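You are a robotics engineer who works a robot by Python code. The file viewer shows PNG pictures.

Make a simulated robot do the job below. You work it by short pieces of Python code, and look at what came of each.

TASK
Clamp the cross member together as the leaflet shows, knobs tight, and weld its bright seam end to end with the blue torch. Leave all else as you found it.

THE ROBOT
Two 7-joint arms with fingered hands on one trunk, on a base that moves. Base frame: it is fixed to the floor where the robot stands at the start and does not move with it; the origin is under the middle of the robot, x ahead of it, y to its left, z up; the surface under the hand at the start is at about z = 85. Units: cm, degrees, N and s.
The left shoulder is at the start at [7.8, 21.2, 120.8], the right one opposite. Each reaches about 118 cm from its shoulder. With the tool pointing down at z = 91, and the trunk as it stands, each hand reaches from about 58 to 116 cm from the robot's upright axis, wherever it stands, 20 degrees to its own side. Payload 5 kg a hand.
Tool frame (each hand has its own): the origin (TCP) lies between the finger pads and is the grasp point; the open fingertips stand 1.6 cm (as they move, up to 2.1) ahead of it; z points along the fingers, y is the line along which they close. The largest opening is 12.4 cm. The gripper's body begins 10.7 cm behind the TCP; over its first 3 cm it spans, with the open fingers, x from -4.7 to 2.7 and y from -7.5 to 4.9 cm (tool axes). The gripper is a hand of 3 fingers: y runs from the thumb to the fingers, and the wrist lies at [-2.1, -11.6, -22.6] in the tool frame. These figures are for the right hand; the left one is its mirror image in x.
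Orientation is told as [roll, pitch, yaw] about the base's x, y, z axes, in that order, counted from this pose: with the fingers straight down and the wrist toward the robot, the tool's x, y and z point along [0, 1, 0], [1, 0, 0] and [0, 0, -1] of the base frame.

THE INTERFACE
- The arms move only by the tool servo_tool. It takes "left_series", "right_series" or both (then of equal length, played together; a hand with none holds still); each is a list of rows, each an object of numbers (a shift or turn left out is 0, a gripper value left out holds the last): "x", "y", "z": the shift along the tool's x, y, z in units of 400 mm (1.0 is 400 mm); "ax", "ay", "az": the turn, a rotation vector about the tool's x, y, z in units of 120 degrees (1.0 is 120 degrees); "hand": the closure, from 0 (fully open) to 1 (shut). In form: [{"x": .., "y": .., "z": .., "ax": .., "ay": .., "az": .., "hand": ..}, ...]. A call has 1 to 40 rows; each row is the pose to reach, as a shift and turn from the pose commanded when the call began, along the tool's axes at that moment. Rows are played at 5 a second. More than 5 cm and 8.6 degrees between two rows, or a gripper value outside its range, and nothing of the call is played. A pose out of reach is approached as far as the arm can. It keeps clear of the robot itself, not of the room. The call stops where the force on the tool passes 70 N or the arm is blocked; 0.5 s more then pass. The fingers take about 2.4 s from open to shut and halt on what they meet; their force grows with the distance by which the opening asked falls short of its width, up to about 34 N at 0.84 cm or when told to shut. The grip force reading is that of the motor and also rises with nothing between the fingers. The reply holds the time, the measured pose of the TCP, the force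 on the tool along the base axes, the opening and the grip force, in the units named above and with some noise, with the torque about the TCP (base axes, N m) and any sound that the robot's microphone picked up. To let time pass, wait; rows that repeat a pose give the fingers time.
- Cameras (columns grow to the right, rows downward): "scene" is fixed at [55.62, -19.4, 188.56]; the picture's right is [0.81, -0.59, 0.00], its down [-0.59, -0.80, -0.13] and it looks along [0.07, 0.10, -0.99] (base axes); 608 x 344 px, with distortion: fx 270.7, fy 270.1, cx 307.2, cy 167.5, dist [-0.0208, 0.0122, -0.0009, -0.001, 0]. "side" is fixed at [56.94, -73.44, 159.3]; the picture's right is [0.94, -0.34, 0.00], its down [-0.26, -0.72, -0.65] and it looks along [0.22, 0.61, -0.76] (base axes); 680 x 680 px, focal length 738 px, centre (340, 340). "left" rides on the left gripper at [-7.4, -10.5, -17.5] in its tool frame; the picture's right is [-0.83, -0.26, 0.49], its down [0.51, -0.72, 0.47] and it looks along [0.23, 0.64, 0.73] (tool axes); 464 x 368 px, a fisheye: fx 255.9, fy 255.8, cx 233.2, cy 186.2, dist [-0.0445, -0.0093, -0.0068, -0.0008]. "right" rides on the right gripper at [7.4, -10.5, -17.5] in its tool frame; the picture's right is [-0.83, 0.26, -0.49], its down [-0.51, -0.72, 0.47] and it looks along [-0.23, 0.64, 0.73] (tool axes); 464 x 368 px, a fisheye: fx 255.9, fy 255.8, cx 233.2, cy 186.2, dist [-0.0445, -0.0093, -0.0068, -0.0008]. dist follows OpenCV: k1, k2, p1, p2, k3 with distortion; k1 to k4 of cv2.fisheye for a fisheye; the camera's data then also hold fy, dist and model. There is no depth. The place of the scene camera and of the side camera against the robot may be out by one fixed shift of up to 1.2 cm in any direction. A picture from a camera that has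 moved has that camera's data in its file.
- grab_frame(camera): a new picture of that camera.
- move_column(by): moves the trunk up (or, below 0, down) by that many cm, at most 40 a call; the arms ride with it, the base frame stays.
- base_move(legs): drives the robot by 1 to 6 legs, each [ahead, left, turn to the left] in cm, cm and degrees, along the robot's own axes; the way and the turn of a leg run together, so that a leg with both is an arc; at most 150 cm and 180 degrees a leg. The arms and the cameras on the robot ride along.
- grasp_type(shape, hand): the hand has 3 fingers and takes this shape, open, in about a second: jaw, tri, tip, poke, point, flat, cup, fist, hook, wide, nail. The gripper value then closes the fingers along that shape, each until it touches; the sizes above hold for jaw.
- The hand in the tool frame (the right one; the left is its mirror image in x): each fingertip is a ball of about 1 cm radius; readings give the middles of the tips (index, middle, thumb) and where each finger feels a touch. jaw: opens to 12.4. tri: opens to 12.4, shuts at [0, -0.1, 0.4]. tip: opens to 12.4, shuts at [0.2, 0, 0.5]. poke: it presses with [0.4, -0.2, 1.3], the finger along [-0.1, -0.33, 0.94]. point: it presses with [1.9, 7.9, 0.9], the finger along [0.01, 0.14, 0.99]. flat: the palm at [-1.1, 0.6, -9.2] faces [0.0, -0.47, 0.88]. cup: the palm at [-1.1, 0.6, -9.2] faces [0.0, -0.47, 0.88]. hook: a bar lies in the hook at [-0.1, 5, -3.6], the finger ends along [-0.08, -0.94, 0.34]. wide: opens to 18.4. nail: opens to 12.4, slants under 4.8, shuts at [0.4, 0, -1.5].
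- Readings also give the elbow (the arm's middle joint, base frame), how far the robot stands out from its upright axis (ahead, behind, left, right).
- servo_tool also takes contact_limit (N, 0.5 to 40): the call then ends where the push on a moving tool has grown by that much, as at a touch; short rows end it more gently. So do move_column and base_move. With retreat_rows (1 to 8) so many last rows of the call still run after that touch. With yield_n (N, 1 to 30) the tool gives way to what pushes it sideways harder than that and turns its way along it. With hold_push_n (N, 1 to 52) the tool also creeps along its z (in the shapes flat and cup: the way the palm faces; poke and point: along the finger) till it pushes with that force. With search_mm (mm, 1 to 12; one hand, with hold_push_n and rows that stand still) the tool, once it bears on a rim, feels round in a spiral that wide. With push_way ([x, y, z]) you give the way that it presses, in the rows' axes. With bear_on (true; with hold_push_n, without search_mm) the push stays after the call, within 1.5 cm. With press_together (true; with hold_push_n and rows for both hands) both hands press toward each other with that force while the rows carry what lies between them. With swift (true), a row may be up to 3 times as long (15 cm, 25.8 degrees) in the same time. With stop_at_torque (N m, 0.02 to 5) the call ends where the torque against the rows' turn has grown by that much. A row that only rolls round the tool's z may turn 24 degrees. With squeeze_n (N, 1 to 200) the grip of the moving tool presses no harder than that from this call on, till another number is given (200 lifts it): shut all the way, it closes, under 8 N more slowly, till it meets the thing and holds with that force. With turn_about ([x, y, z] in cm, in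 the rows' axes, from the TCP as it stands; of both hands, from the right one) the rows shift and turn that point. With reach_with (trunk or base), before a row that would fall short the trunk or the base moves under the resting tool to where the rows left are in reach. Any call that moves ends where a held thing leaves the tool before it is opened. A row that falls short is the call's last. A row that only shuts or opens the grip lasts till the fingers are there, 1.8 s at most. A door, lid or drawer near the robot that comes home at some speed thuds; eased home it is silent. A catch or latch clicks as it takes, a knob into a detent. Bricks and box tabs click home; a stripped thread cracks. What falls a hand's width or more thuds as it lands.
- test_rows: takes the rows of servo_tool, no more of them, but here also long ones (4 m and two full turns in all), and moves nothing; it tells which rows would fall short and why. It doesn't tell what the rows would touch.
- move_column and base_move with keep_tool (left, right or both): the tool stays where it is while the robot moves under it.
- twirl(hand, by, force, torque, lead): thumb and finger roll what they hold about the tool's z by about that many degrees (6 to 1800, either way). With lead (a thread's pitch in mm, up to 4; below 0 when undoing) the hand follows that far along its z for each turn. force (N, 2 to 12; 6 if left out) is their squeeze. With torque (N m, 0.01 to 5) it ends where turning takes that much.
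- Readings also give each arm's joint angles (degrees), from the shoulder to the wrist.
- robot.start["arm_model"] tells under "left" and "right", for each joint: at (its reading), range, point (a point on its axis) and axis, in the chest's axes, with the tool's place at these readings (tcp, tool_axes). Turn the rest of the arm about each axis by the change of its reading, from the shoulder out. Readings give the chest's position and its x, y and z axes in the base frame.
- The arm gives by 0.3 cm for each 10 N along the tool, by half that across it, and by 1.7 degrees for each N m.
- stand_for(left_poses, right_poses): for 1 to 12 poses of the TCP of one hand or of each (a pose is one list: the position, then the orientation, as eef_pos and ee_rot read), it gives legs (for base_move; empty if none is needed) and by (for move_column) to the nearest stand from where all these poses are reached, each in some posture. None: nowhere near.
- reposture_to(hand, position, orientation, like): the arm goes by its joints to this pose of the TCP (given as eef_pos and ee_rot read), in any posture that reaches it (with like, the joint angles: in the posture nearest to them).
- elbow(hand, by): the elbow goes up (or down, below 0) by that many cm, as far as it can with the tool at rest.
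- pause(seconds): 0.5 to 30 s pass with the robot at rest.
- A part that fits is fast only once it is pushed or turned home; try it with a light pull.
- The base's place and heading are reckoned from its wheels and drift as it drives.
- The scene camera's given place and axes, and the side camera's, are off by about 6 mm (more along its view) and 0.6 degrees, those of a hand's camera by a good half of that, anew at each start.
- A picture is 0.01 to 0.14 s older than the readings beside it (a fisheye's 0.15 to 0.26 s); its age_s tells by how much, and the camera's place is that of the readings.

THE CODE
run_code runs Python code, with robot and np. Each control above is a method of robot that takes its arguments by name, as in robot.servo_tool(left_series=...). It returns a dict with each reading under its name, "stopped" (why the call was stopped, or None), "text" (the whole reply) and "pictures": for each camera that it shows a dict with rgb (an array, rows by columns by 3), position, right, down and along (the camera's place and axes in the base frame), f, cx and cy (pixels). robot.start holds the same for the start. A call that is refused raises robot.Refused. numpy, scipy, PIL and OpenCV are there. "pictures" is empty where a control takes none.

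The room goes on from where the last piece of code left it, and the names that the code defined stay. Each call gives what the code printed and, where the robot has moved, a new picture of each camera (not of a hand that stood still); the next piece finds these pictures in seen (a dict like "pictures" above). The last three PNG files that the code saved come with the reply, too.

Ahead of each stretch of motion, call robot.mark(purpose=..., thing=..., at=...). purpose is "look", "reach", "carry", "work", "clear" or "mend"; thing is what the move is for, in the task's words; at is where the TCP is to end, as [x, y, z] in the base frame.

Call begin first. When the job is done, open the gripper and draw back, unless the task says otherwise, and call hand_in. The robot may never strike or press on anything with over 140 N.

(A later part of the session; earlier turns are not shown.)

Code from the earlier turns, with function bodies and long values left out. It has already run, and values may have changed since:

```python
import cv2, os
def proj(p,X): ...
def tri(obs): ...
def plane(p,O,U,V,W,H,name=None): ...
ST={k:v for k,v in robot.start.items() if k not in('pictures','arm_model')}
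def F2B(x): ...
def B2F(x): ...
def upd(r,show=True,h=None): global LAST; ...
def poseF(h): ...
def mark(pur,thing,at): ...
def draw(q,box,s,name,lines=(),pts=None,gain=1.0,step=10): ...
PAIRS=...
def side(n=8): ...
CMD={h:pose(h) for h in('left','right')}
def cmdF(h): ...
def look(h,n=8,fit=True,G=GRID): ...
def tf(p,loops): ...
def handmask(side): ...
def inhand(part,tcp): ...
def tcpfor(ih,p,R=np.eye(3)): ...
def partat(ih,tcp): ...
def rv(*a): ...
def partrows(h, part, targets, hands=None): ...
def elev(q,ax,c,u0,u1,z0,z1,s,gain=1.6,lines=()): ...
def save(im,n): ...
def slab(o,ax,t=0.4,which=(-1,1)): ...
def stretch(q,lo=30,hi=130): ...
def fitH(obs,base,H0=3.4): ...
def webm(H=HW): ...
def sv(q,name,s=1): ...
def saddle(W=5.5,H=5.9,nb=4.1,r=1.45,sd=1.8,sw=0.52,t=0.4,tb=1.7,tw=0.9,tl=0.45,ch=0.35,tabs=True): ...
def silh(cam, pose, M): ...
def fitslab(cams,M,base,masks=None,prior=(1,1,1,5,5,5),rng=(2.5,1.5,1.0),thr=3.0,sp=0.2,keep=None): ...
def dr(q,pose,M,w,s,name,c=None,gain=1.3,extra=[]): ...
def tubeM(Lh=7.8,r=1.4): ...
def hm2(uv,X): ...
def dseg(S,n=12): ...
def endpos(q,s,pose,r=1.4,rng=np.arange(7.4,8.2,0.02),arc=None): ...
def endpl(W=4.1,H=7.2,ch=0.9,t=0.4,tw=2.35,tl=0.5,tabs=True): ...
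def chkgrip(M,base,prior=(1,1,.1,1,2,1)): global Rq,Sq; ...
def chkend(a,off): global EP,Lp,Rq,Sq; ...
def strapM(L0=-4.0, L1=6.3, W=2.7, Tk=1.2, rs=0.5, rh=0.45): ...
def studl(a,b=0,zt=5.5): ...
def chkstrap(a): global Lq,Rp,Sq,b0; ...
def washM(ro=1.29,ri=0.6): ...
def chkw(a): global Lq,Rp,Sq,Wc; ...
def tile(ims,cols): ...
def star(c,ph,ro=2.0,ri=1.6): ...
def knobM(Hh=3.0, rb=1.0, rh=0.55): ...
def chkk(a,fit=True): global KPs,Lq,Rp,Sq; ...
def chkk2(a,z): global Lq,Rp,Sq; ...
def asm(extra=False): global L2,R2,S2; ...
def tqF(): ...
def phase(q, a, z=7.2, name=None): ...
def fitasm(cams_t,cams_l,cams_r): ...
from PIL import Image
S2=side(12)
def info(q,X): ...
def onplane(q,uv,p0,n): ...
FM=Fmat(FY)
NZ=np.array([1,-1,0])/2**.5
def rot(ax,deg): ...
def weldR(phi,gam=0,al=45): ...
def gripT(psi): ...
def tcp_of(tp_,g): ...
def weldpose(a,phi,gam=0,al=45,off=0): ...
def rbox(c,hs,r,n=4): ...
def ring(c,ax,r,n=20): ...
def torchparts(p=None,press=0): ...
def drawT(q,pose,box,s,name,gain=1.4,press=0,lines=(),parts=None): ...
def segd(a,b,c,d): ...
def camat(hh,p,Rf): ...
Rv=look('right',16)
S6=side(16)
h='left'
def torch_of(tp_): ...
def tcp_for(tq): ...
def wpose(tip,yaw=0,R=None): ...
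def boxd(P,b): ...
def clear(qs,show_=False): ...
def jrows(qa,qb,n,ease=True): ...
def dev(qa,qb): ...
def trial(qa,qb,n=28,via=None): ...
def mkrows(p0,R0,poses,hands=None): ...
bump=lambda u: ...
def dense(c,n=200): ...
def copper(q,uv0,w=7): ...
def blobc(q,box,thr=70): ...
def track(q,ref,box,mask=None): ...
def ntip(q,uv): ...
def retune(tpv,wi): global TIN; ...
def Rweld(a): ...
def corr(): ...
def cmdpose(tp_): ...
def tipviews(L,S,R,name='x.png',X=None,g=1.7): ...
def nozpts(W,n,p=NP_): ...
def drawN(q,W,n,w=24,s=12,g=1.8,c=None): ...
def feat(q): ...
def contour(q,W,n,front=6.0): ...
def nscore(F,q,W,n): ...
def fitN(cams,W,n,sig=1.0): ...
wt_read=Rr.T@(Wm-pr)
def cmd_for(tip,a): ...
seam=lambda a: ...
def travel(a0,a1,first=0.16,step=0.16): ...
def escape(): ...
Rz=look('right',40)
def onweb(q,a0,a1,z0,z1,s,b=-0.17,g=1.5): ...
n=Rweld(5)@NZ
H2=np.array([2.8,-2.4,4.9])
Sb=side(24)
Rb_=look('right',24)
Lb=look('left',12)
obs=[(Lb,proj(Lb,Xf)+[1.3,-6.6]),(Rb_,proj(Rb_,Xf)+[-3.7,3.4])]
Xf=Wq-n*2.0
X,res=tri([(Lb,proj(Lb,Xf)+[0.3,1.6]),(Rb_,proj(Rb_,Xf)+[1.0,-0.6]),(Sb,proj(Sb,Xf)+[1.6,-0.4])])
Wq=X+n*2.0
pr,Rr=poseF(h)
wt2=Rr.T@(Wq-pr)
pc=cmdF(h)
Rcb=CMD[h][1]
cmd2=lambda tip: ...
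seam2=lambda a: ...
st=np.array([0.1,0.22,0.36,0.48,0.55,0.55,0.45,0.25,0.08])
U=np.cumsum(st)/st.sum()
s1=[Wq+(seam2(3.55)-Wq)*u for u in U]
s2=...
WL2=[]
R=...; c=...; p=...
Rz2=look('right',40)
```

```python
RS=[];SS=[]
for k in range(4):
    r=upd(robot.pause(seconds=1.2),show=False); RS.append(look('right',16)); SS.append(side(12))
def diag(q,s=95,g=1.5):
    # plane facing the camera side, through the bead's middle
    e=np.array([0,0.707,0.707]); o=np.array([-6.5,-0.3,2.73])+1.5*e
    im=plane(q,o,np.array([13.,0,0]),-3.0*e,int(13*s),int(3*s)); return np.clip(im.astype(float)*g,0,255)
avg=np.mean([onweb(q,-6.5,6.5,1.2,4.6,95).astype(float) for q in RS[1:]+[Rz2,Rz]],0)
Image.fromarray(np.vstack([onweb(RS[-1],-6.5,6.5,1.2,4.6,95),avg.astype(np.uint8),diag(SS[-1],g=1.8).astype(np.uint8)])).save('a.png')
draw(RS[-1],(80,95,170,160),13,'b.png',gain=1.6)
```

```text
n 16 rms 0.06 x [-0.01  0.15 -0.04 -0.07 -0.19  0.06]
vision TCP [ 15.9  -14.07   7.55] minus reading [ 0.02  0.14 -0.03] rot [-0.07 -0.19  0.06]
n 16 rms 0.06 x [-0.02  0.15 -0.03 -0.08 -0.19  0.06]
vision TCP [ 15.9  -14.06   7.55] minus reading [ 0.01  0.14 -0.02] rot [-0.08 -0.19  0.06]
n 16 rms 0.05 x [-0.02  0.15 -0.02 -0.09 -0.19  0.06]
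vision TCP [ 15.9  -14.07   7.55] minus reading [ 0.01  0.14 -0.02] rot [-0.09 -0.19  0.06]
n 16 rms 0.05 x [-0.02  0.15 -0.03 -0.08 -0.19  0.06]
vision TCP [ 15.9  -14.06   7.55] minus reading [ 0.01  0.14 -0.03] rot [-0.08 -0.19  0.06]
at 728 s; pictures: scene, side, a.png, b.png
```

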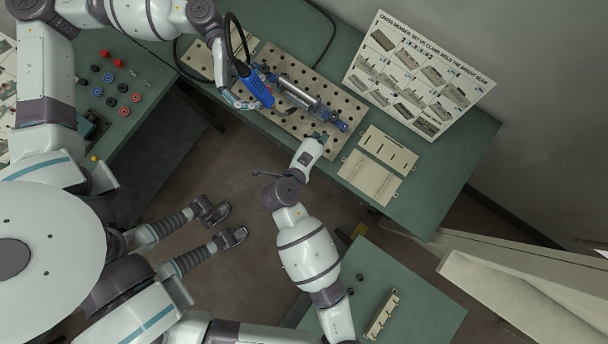

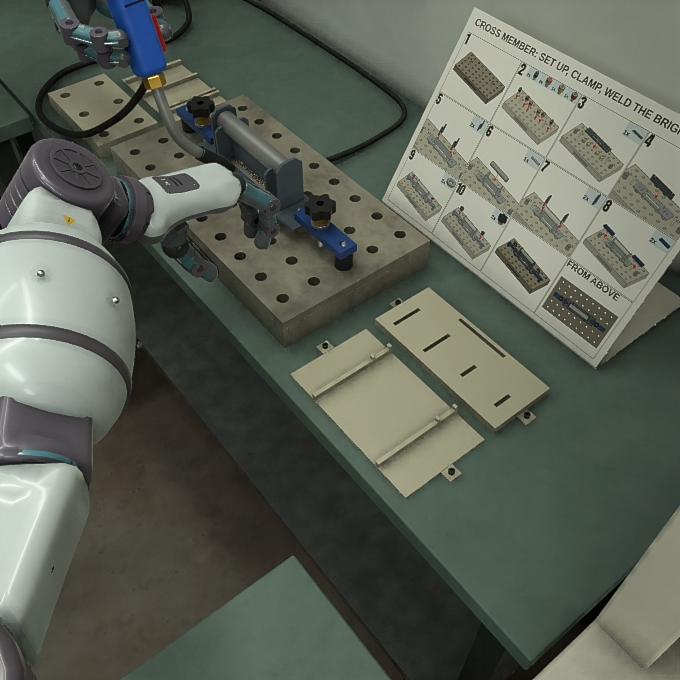

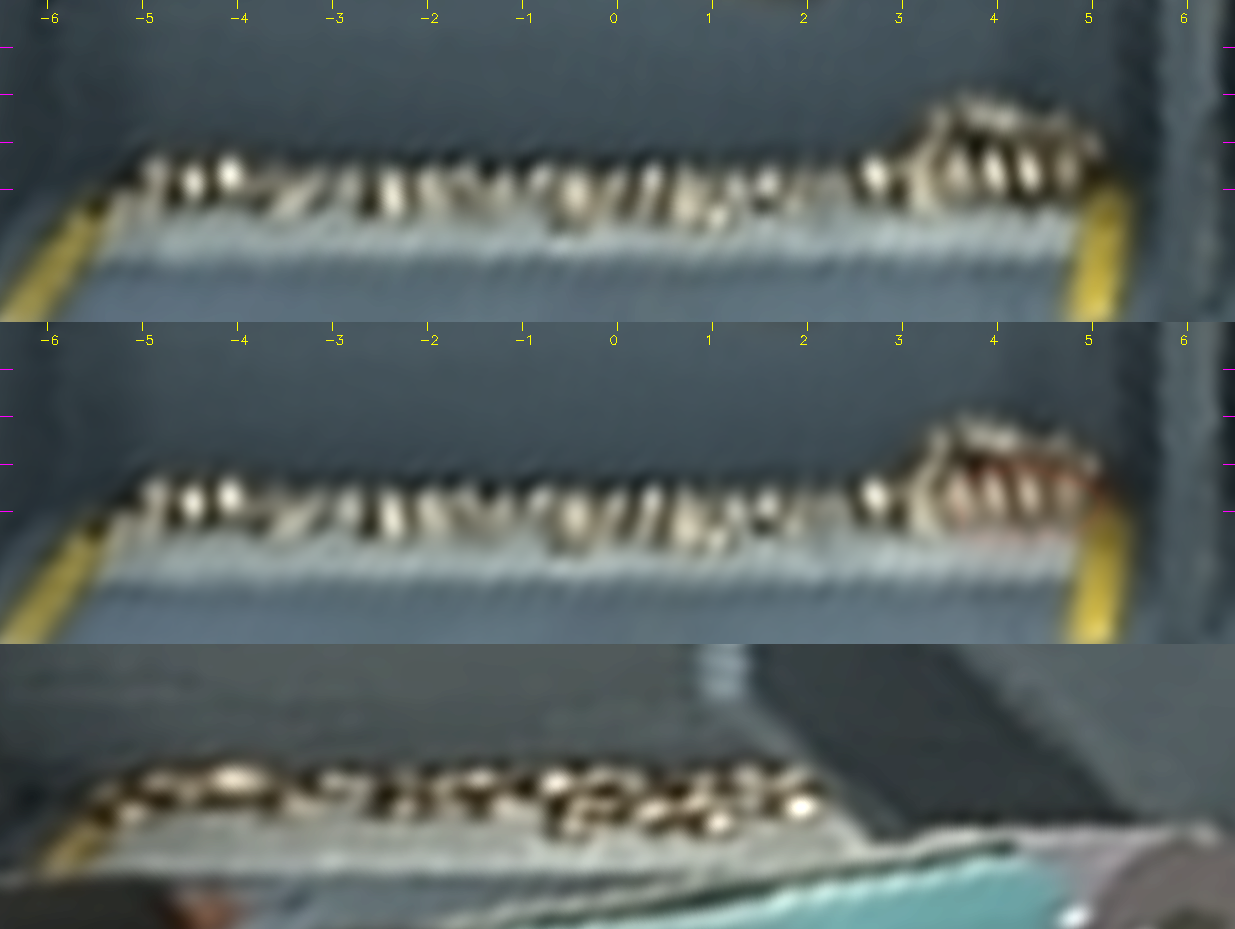

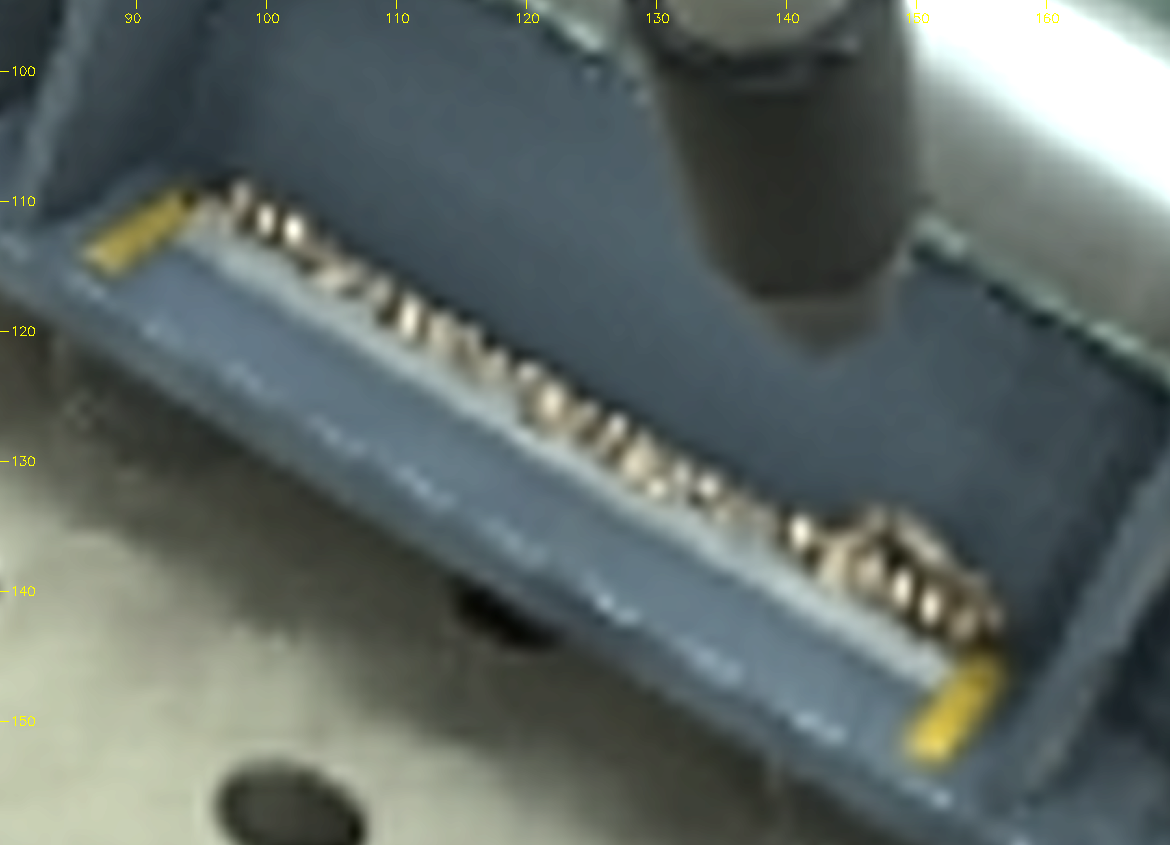

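```python
A=np.mean([onweb(q,-6.5,6.5,1.6,4.0,95,g=1.0).astype(float) for q in RS[1:]],0); B=onweb(Rv,-6.5,6.5,1.6,4.0,95,g=1.0).astype(float)
k=np.median(A[150:200,300:900])/np.median(B[150:200,300:900]); B*=k
D=np.abs(A-B).mean(2); warm=(A[...,0]-A[...,2])-(B[...,0]-B[...,2])
im1=np.clip(warm*6,0,255); im2=np.clip(D*4,0,255)
SA=diag(SS[-1],g=1.0); SB=diag(S6 if False else S2,g=1.0); sw=(SA[...,0]-SA[...,2])/(SA.mean(2)+10)
Image.fromarray(np.vstack([np.clip(A*1.6,0,255).astype(np.uint8),np.dstack([im1]*3).astype(np.uint8),np.dstack([im2]*3).astype(np.uint8),np.dstack([np.clip(sw*500,0,255)]*3).astype(np.uint8)])).save('a.png')
aa=np.arange(-5.4,5.5,0.2); 
for a in aa:
    u=int((a+6.5)*95); col=warm[85:190,u-9:u+10].mean(1); z=4.0-(85+np.arange(len(col)))/95; w=np.clip(col,0,None)
    print('%.1f: width %.2f centre %.2f'%(a,(col>0.45*22).sum()/95,(w*z).sum()/max(w.sum(),1e-6)-2.6),end=' | ')
```

```text
-5.4: width 0.00 centre 0.42 | -5.2: width 0.00 centre -0.03 | -5.0: width 0.54 centre 0.00 | -4.8: width 0.68 centre 0.04 | -4.6: width 0.67 centre 0.07 | -4.4: width 0.66 centre 0.08 | -4.2: width 0.65 centre 0.08 | -4.0: width 0.66 centre 0.07 | -3.8: width 0.63 centre 0.03 | -3.6: width 0.64 centre -0.01 | -3.4: width 0.61 centre -0.01 | -3.2: width 0.53 centre 0.00 | -3.0: width 0.46 centre 0.01 | -2.8: width 0.56 centre -0.00 | -2.6: width 0.62 centre -0.04 | -2.4: width 0.64 centre -0.04 | -2.2: width 0.63 centre -0.03 | -2.0: width 0.62 centre -0.02 | -1.8: width 0.62 centre -0.02 | -1.6: width 0.62 centre -0.02 | -1.4: width 0.63 centre -0.04 | -1.2: width 0.59 centre -0.03 | -1.0: width 0.53 centre -0.01 | -0.8: width 0.59 centre -0.02 | -0.6: width 0.75 centre -0.07 | -0.4: width 0.80 centre -0.08 | -0.2: width 0.78 centre -0.08 | 0.0: width 0.66 centre -0.05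 | 0.2: width 0.66 centre -0.05 | 0.4: width 0.71 centre -0.06 | 0.6: width 0.81 centre -0.08 | 0.8: width 0.83 centre -0.09 | 1.0: width 0.80 centre -0.10 | 1.2: width 0.73 centre -0.08 | 1.4: width 0.57 centre -0.03 | 1.6: width 0.58 centre -0.01 | 1.8: width 0.60 centre -0.02 | 2.0: width 0.54 centre -0.00 | 2.2: width 0.45 centre 0.05 | 2.4: width 0.49 centre 0.06 | 2.6: width 0.62 centre 0.08 | 2.8: width 0.72 centre 0.10 | 3.0: width 0.78 centre 0.11 | 3.2: width 0.83 centre 0.11 | 3.4: width 0.82 centre 0.12 | 3.6: width 0.76 centre 0.13 | 3.8: width 0.73 centre 0.13 | 4.0: width 0.72 centre 0.14 | 4.2: width 0.73 centre 0.14 | 4.4: width 0.74 centre 0.15 | 4.6: width 0.73 centre 0.15 | 4.8: width 0.75 centre 0.12 | 5.0: width 0.75 centre 0.06 | 5.2: width 0.43 centre 0.04 | 5.4: width 0.00 centre 0.05 |
at 728 s; pictures: a.png
```

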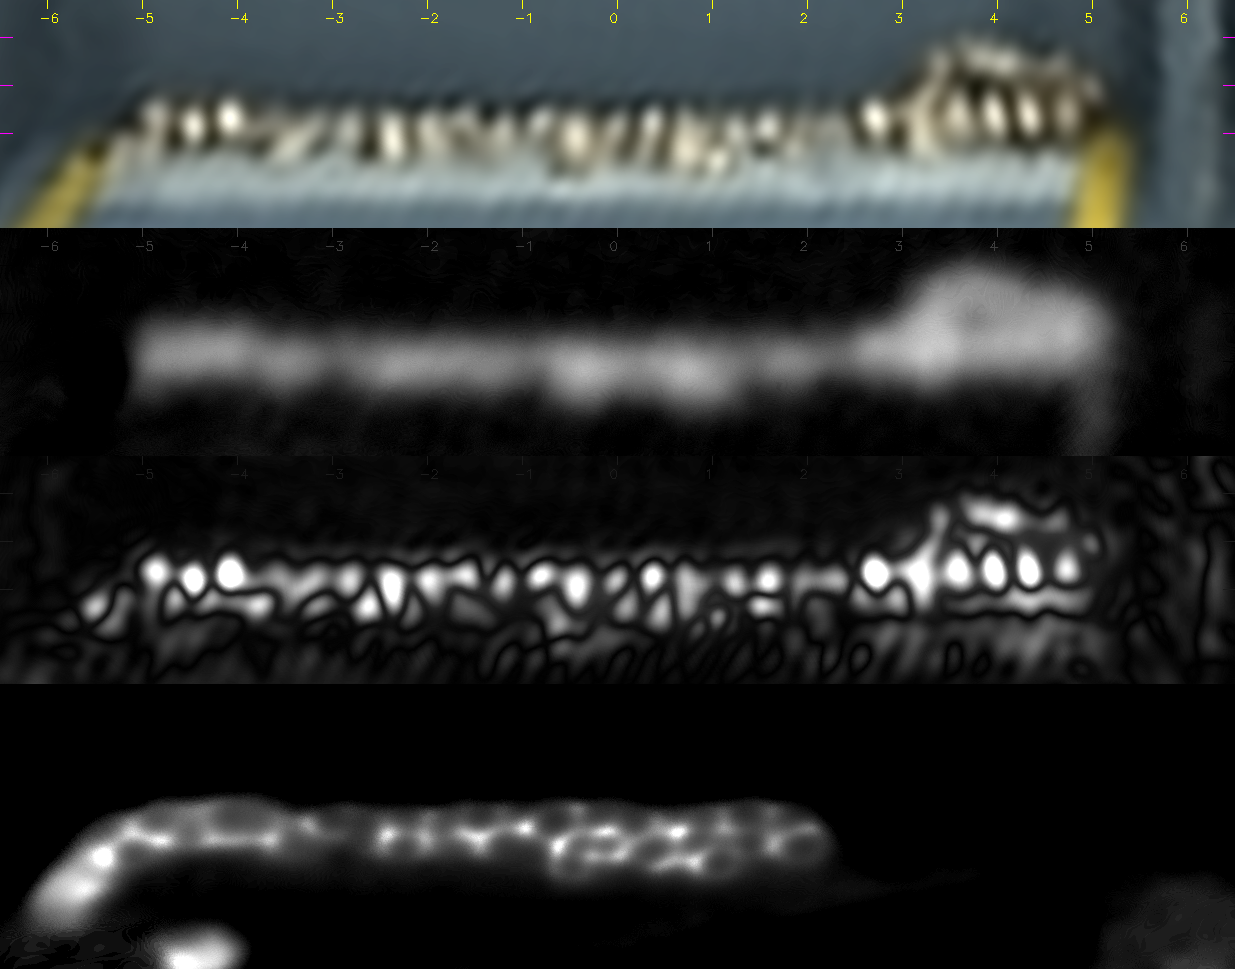

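```python
Sx=side(60); Rx=look('right',60)
pts=[(a,-0.3,2.75) for a in np.arange(-5,5.1,1)]
def zoom(q,box,s,name,g,sharp=0.8):
    x0,y0,x1,y1=box; P=q['rgb'].astype(np.float32); P=P+sharp*(P-cv2.GaussianBlur(P,(0,0),0.9))
    im=cv2.resize(np.clip(P[y0:y1,x0:x1]*g,0,255).astype(np.uint8),None,fx=s,fy=s,interpolation=cv2.INTER_LANCZOS4)
    for a,uv in zip(np.arange(-5,5.1,1),proj(q,np.array([(a,-1.6,2.6) for a in np.arange(-5,5.1,1)]))):
        cv2.putText(im,'%d'%a,(int((uv[0]-x0+.5)*s)-8,int((uv[1]-y0+.5)*s)+4),0,0.6,(255,0,255),2)
    Image.fromarray(im).save(name)
zoom(Sx,(226,152,272,192),24,'a.png',1.9,0.3); zoom(Rx,(88,100,162,155),16,'b.png',1.6,1.0)
```

```text
n 16 rms 0.05 x [-0.02  0.15 -0.03 -0.09 -0.19  0.06]
vision TCP [ 15.9  -14.06   7.55] minus reading [ 0.01  0.14 -0.03] rot [-0.09 -0.19  0.06]
at 728 s; pictures: a.png, b.png
```

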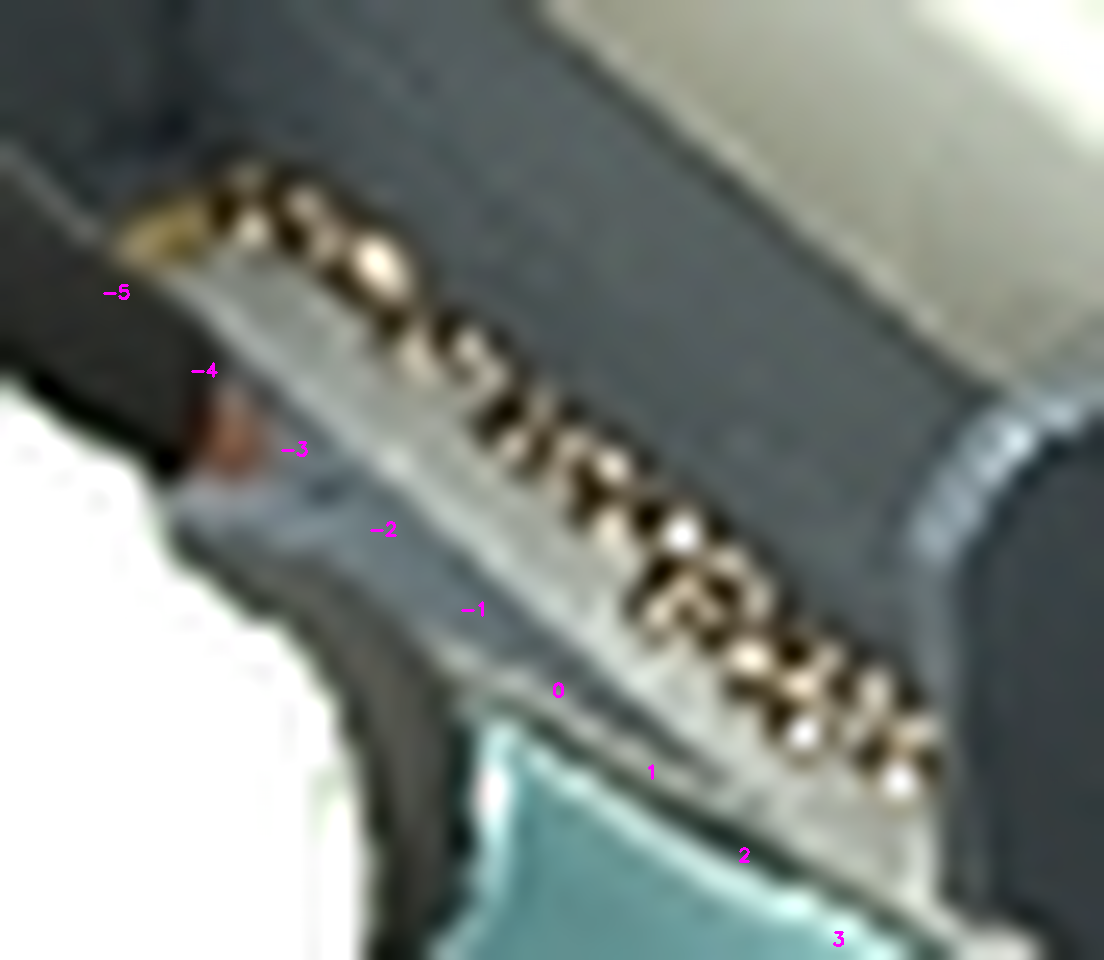

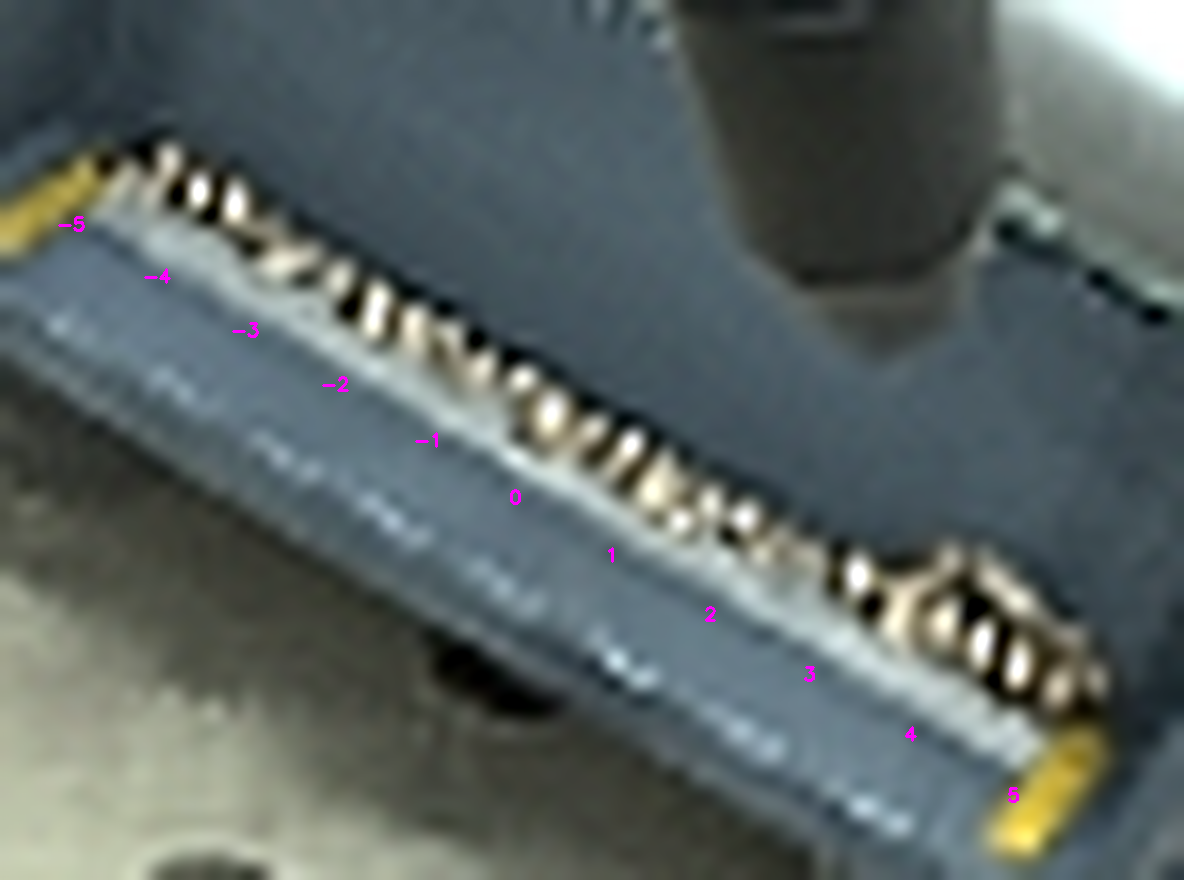

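```python
pr,Rr=poseF(h); Wnow=pr+Rr@wt2; print('tip by reading',Wnow)
pc,Rc=cmdF(h),FM.T@CMD[h][1]; wt_cmd=Rc.T@(Wnow-pc); RT_cmd=Rc.T@Rweld(5)
H3=np.array([3.0,-2.3,4.7])
st=np.array([0.1,0.25,0.4,0.5,0.55,0.5,0.4,0.25,0.12,0.05]); U=np.cumsum(st)/st.sum()
ps=[cmd_for(Wnow+(H3-Wnow)*u,5+(2.4-5)*u) for u in U]
mark('mend','bright seam',B2F(ps[-1][0]))
r=robot.servo_tool(left_series=mkrows(*CMD[h],ps,None)); upd(r,h=h); CMD[h]=ps[-1]
La=look('left',8,False); Ra=look('right',8)
r=upd(robot.pause(seconds=1.5),h=h); print(ST['left_fingertips'],tqF())
Lb=look('left',12); Sb=side(24); Rb_=look('right',24)
pr,Rr=poseF(h); Wq=pr+Rr@wt2; n=Rweld(2.4)@NZ; print('tip by reading',Wq)
Image.fromarray(np.vstack([np.hstack([drawN(q,Wq,n,w=22,s=10,g=2) for q in Q]) for Q in((La,Sb,Ra),(Lb,Sb,Rb_))])).save('b.png')
```

```text
tip by reading [ 3.06 -4.53  7.21]
  | left_touch: [[-1.28, 2.26, 0.53], [1.12, 2.32, 0.51], [-0.09, -2.28, 0.25]] | left joints allow a turn about the tool's z of: [160.0, -160.0]
left t=730.0 F[ -1.09 -10.32  24.29] rpy[  82.4   -1.3 -170. ] force(F)[-0.02 -1.36 -3.9 ] tq[-0.05 -0.05  0.  ] w=3.58 g=34.2 q=[115, 65, -87, 108, -8, 56, 9] elbF[-62. -27.  29.]
n 16 rms 0.06 x [ 0.01  0.16 -0.04 -0.06 -0.1   0.08]
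vision TCP [ 15.9  -14.06   7.54] minus reading [ 0.01  0.16 -0.04] rot [-0.06 -0.1   0.08]
  | left_mean force: [-0.05, 0.11, -4.7] | left_touch: [[-1.27, 2.26, 0.48], [1.15, 2.28, 0.45], [-0.14, -2.38, 0.31]] | right_mean force: [0.0, 0.12, -0.08]
left t=731.5 F[ -1.09 -10.33  24.3 ] rpy[  82.4   -1.3 -170. ] force(F)[-0.12 -0.01 -4.7 ] tq[-0.04 -0.06  0.01] w=3.58 g=34.5 q=[115, 65, -87, 108, -8, 56, 9] elbF[-62. -27.  29.]
[[-1.28, 2.91, 0.47], [1.09, 2.86, 0.48], [-0.2, -2.99, 0.37]] [-0.04 -0.06  0.01]
n 7 rms 0.14 x [ 0.17 -0.18 -0.57 -0.08 -0.83  0.07]
vision TCP [ -0.99 -10.48  24.04] minus reading [ 0.11 -0.15 -0.26] rot [-0.08 -0.83  0.07]
n 16 rms 0.06 x [-0.03  0.14 -0.04 -0.04 -0.19  0.04]
vision TCP [ 15.9  -14.07   7.55] minus reading [ 0.01  0.13 -0.02] rot [-0.04 -0.19  0.04]
tip by reading [ 3.2  -2.18  4.6 ]
at 732 s; pictures: scene, left, side, x.png, b.png
```

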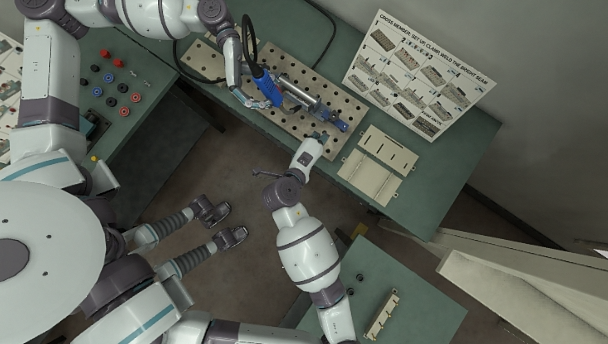

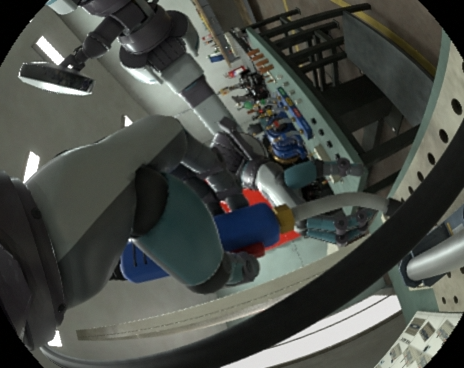

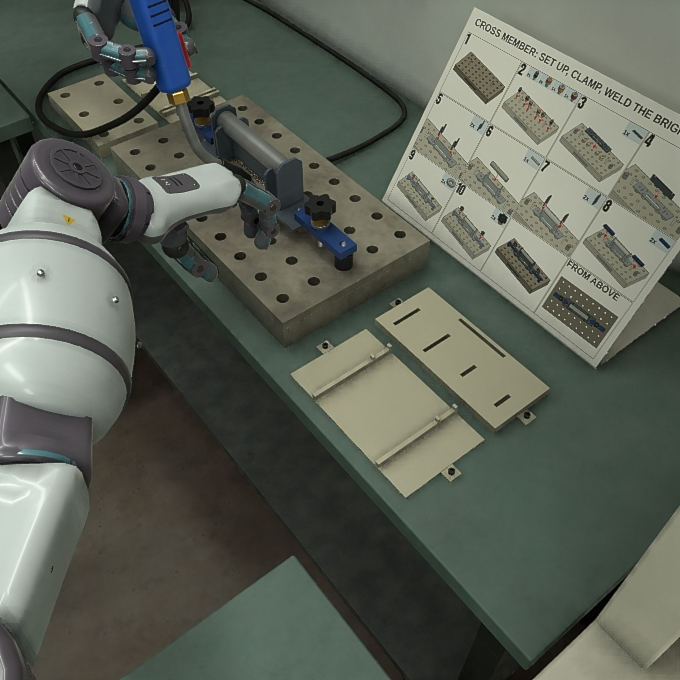

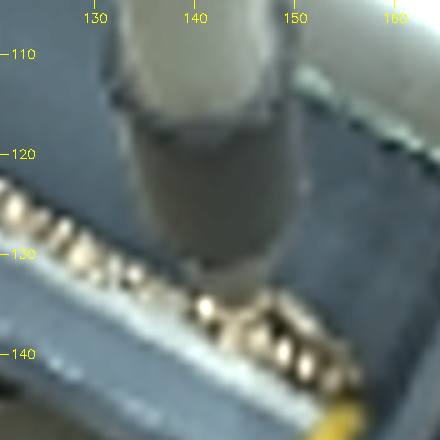

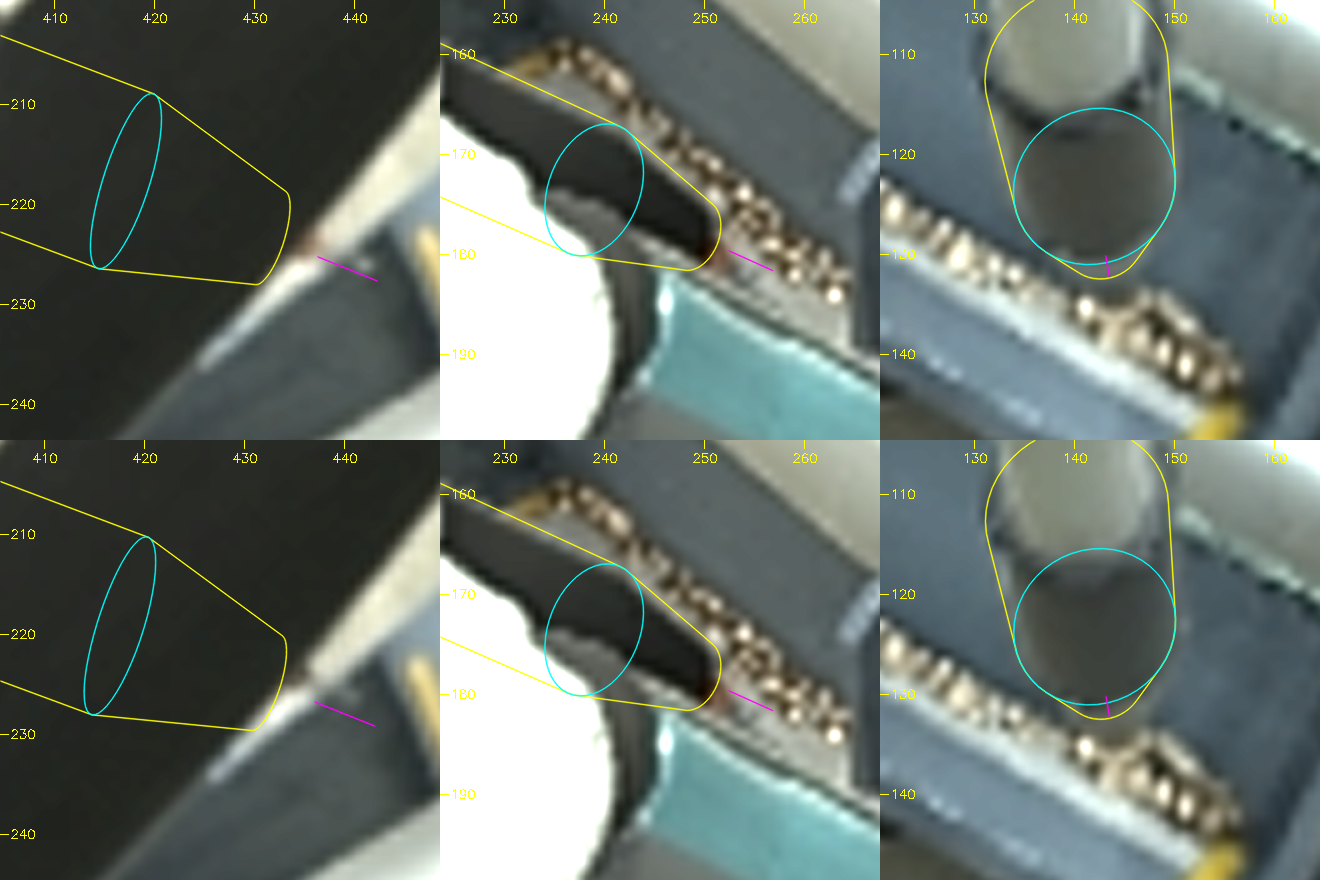

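```python
PAIRS['left'].pop(); Lb=look('left',12,False)
Xf=Wq-n*1.3
X,res=tri([(Lb,proj(Lb,Xf)+[-0.3,-1.0]),(Rb_,proj(Rb_,Xf)+[0.5,1.3]),(Sb,proj(Sb,Xf)+[-0.4,0.8])]); W3=X+n*1.3; print(W3,res)
Image.fromarray(np.hstack([drawN(q,W3,n,w=18,s=12,g=2) for q in(Lb,Sb,Rb_)])).save('b.png')
```

```text
[ 3.31 -2.29  4.55] [array([-0.2,  0.1]), array([-0.3, -0.2]), array([0.2, 0.2])]
at 732 s; pictures: x.png, b.png
```

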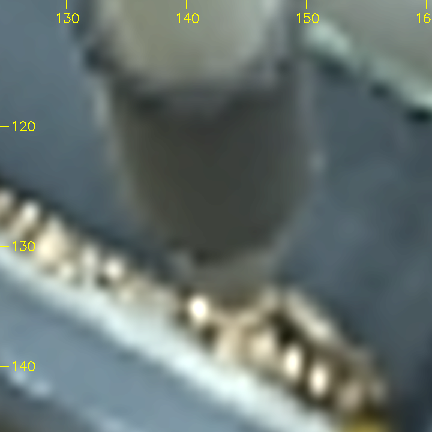

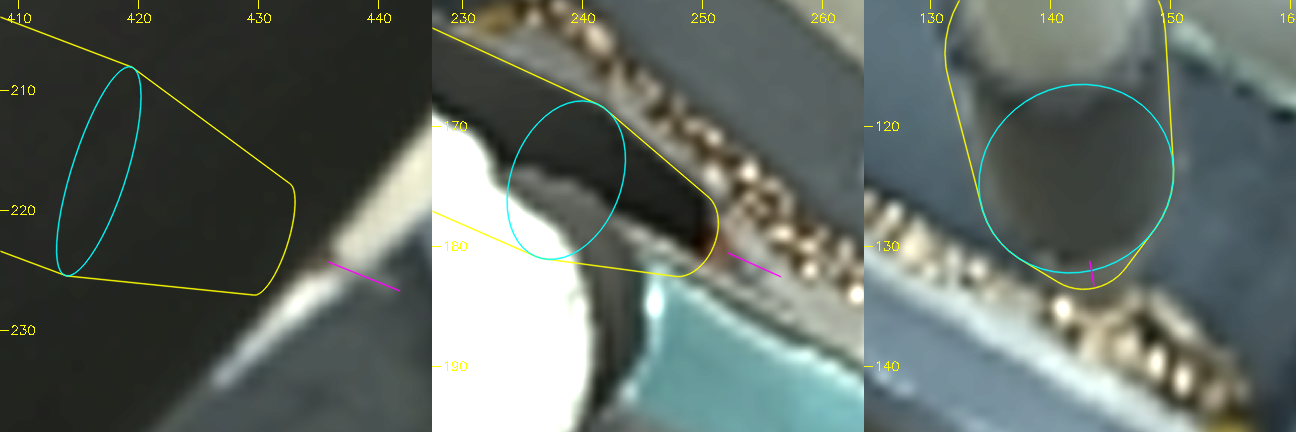

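```python
W3=np.array([3.31,-2.28,4.53])
pr,Rr=poseF(h); wt3=Rr.T@(W3-pr); pc,Rc=cmdF(h),FM.T@CMD[h][1]; wt_cmd=Rc.T@(W3-pc); RT_cmd=Rc.T@Rweld(2.4)
seam3=lambda a:np.array([a,-0.28,2.74])
st=np.array([0.1,0.22,0.36,0.48,0.55,0.55,0.45,0.25,0.08]); U=np.cumsum(st)/st.sum()
def trav(a0,a1,first,step=0.18):
    n_=int(round((a0-a1-first)/step))+1; return [(seam3(a),a) for a in np.linspace(a0-first,a1,n_)]
segs=[[(W3+(seam3(2.35)-W3)*u,2.4) for u in U],trav(2.35,0.75,0.2),trav(0.75,-1.6,0.3),
      trav(-1.6,-3.8,0.3)+[(seam3(-3.8),-3.8)]+[(np.array(p),-3.8) for p in[(-3.8,-0.8,3.25),(-3.7,-1.6,4.0),(-3.6,-2.5,4.85),(-3.5,-3.4,5.7),(-3.5,-4.3,6.6),(-3.6,-5.0,7.4),(-3.7,-5.4,7.9),(-3.75,-5.5,8.1)]]]
print([len(s) for s in segs]); allp=[cmd_for(*x) for s in segs for x in s]
t=robot.test_rows(left_series=mkrows(*CMD[h],allp[::2],None))['text']; assert 'every row is in reach' in t
mark('mend','bright seam',B2F(cmd_for(seam3(-3.8),-3.8)[0]))
c=np.zeros(3); WL3=[]
for k,s in enumerate(segs):
    ps=[cmd_for(tip+c,a) for tip,a in s]
    try: r=robot.servo_tool(left_series=mkrows(*CMD[h],ps,None))
    except Exception as e: print('refused',e); escape(); break
    for kk,v in r.items():
        if kk not in('pictures','text'): ST[kk]=v
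    CMD[h]=ps[-1]; p,R=poseF(h); tipm=p+R@wt3; err=tipm-s[-1][0]; WL3.append((r,tipm,err,c.copy()))
    if r.get('stopped') or 'out of reach' in r['text']:
        if k<3: escape()
        print('ended early',r['text'][-400:]); break
    c=np.clip(c-0.5*err,-0.3,0.3)
for r,tipm,err,cc in WL3:
    print(r['clock'],'tip',tipm,'err',err,'corr',cc,'F',r['left_wrist_force'],'tq',r['left_ft_torque'],[l for l in r['text'].split('\n') if 'heard' in l])
Rz3=look('right',24)
r=upd(robot.pause(seconds=2.5),show=False)
Rz4=look('right',50); Sz4=side(40)
Image.fromarray(np.vstack([onweb(q,-6.5,6.5,1.2,4.6,95) for q in(Rz3,Rz4,Rx)])).save('c.png')
zoom(Sz4,(226,152,272,192),24,'a.png',1.9,0.3); zoom(Rz4,(88,100,162,155),16,'b.png',1.6,1.0)
```

```text
[9, 9, 12, 21]
733.6 tip [ 2.23 -0.19  2.9 ] err [-0.12  0.09  0.16] corr [0. 0. 0.] F [0.3, 0.4, -5.2] tq [-0.06, 0.02, 0.06] []
735.6 tip [ 0.88 -0.28  2.93] err [ 0.13 -0.    0.19] corr [ 0.06 -0.04 -0.08] F [-0.7, -1.3, -4.2] tq [-0.06, 0.04, 0.03] []
738.4 tip [-1.95 -0.32  2.83] err [-0.35 -0.04  0.09] corr [-0.01 -0.04 -0.18] F [-0.1, -0.4, -3.8] tq [-0.05, 0.02, 0.0] []
742.9 tip [-3.69 -5.46  8.01] err [ 0.06  0.04 -0.09] corr [ 0.17 -0.02 -0.22] F [0.6, -0.1, -5.3] tq [-0.07, 0.02, 0.07] []
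n 16 rms 0.06 x [-0.03  0.14  0.02 -0.11 -0.17  0.07]
vision TCP [ 15.89 -14.08   7.57] minus reading [-0.01  0.12  0.01] rot [-0.11 -0.17  0.07]
n 16 rms 0.05 x [-0.01  0.16 -0.02 -0.11 -0.18  0.06]
vision TCP [ 15.9  -14.06   7.55] minus reading [ 0.02  0.14 -0.02] rot [-0.11 -0.18  0.06]
at 745 s; pictures: scene, left, side, c.png, a.png, b.png
```

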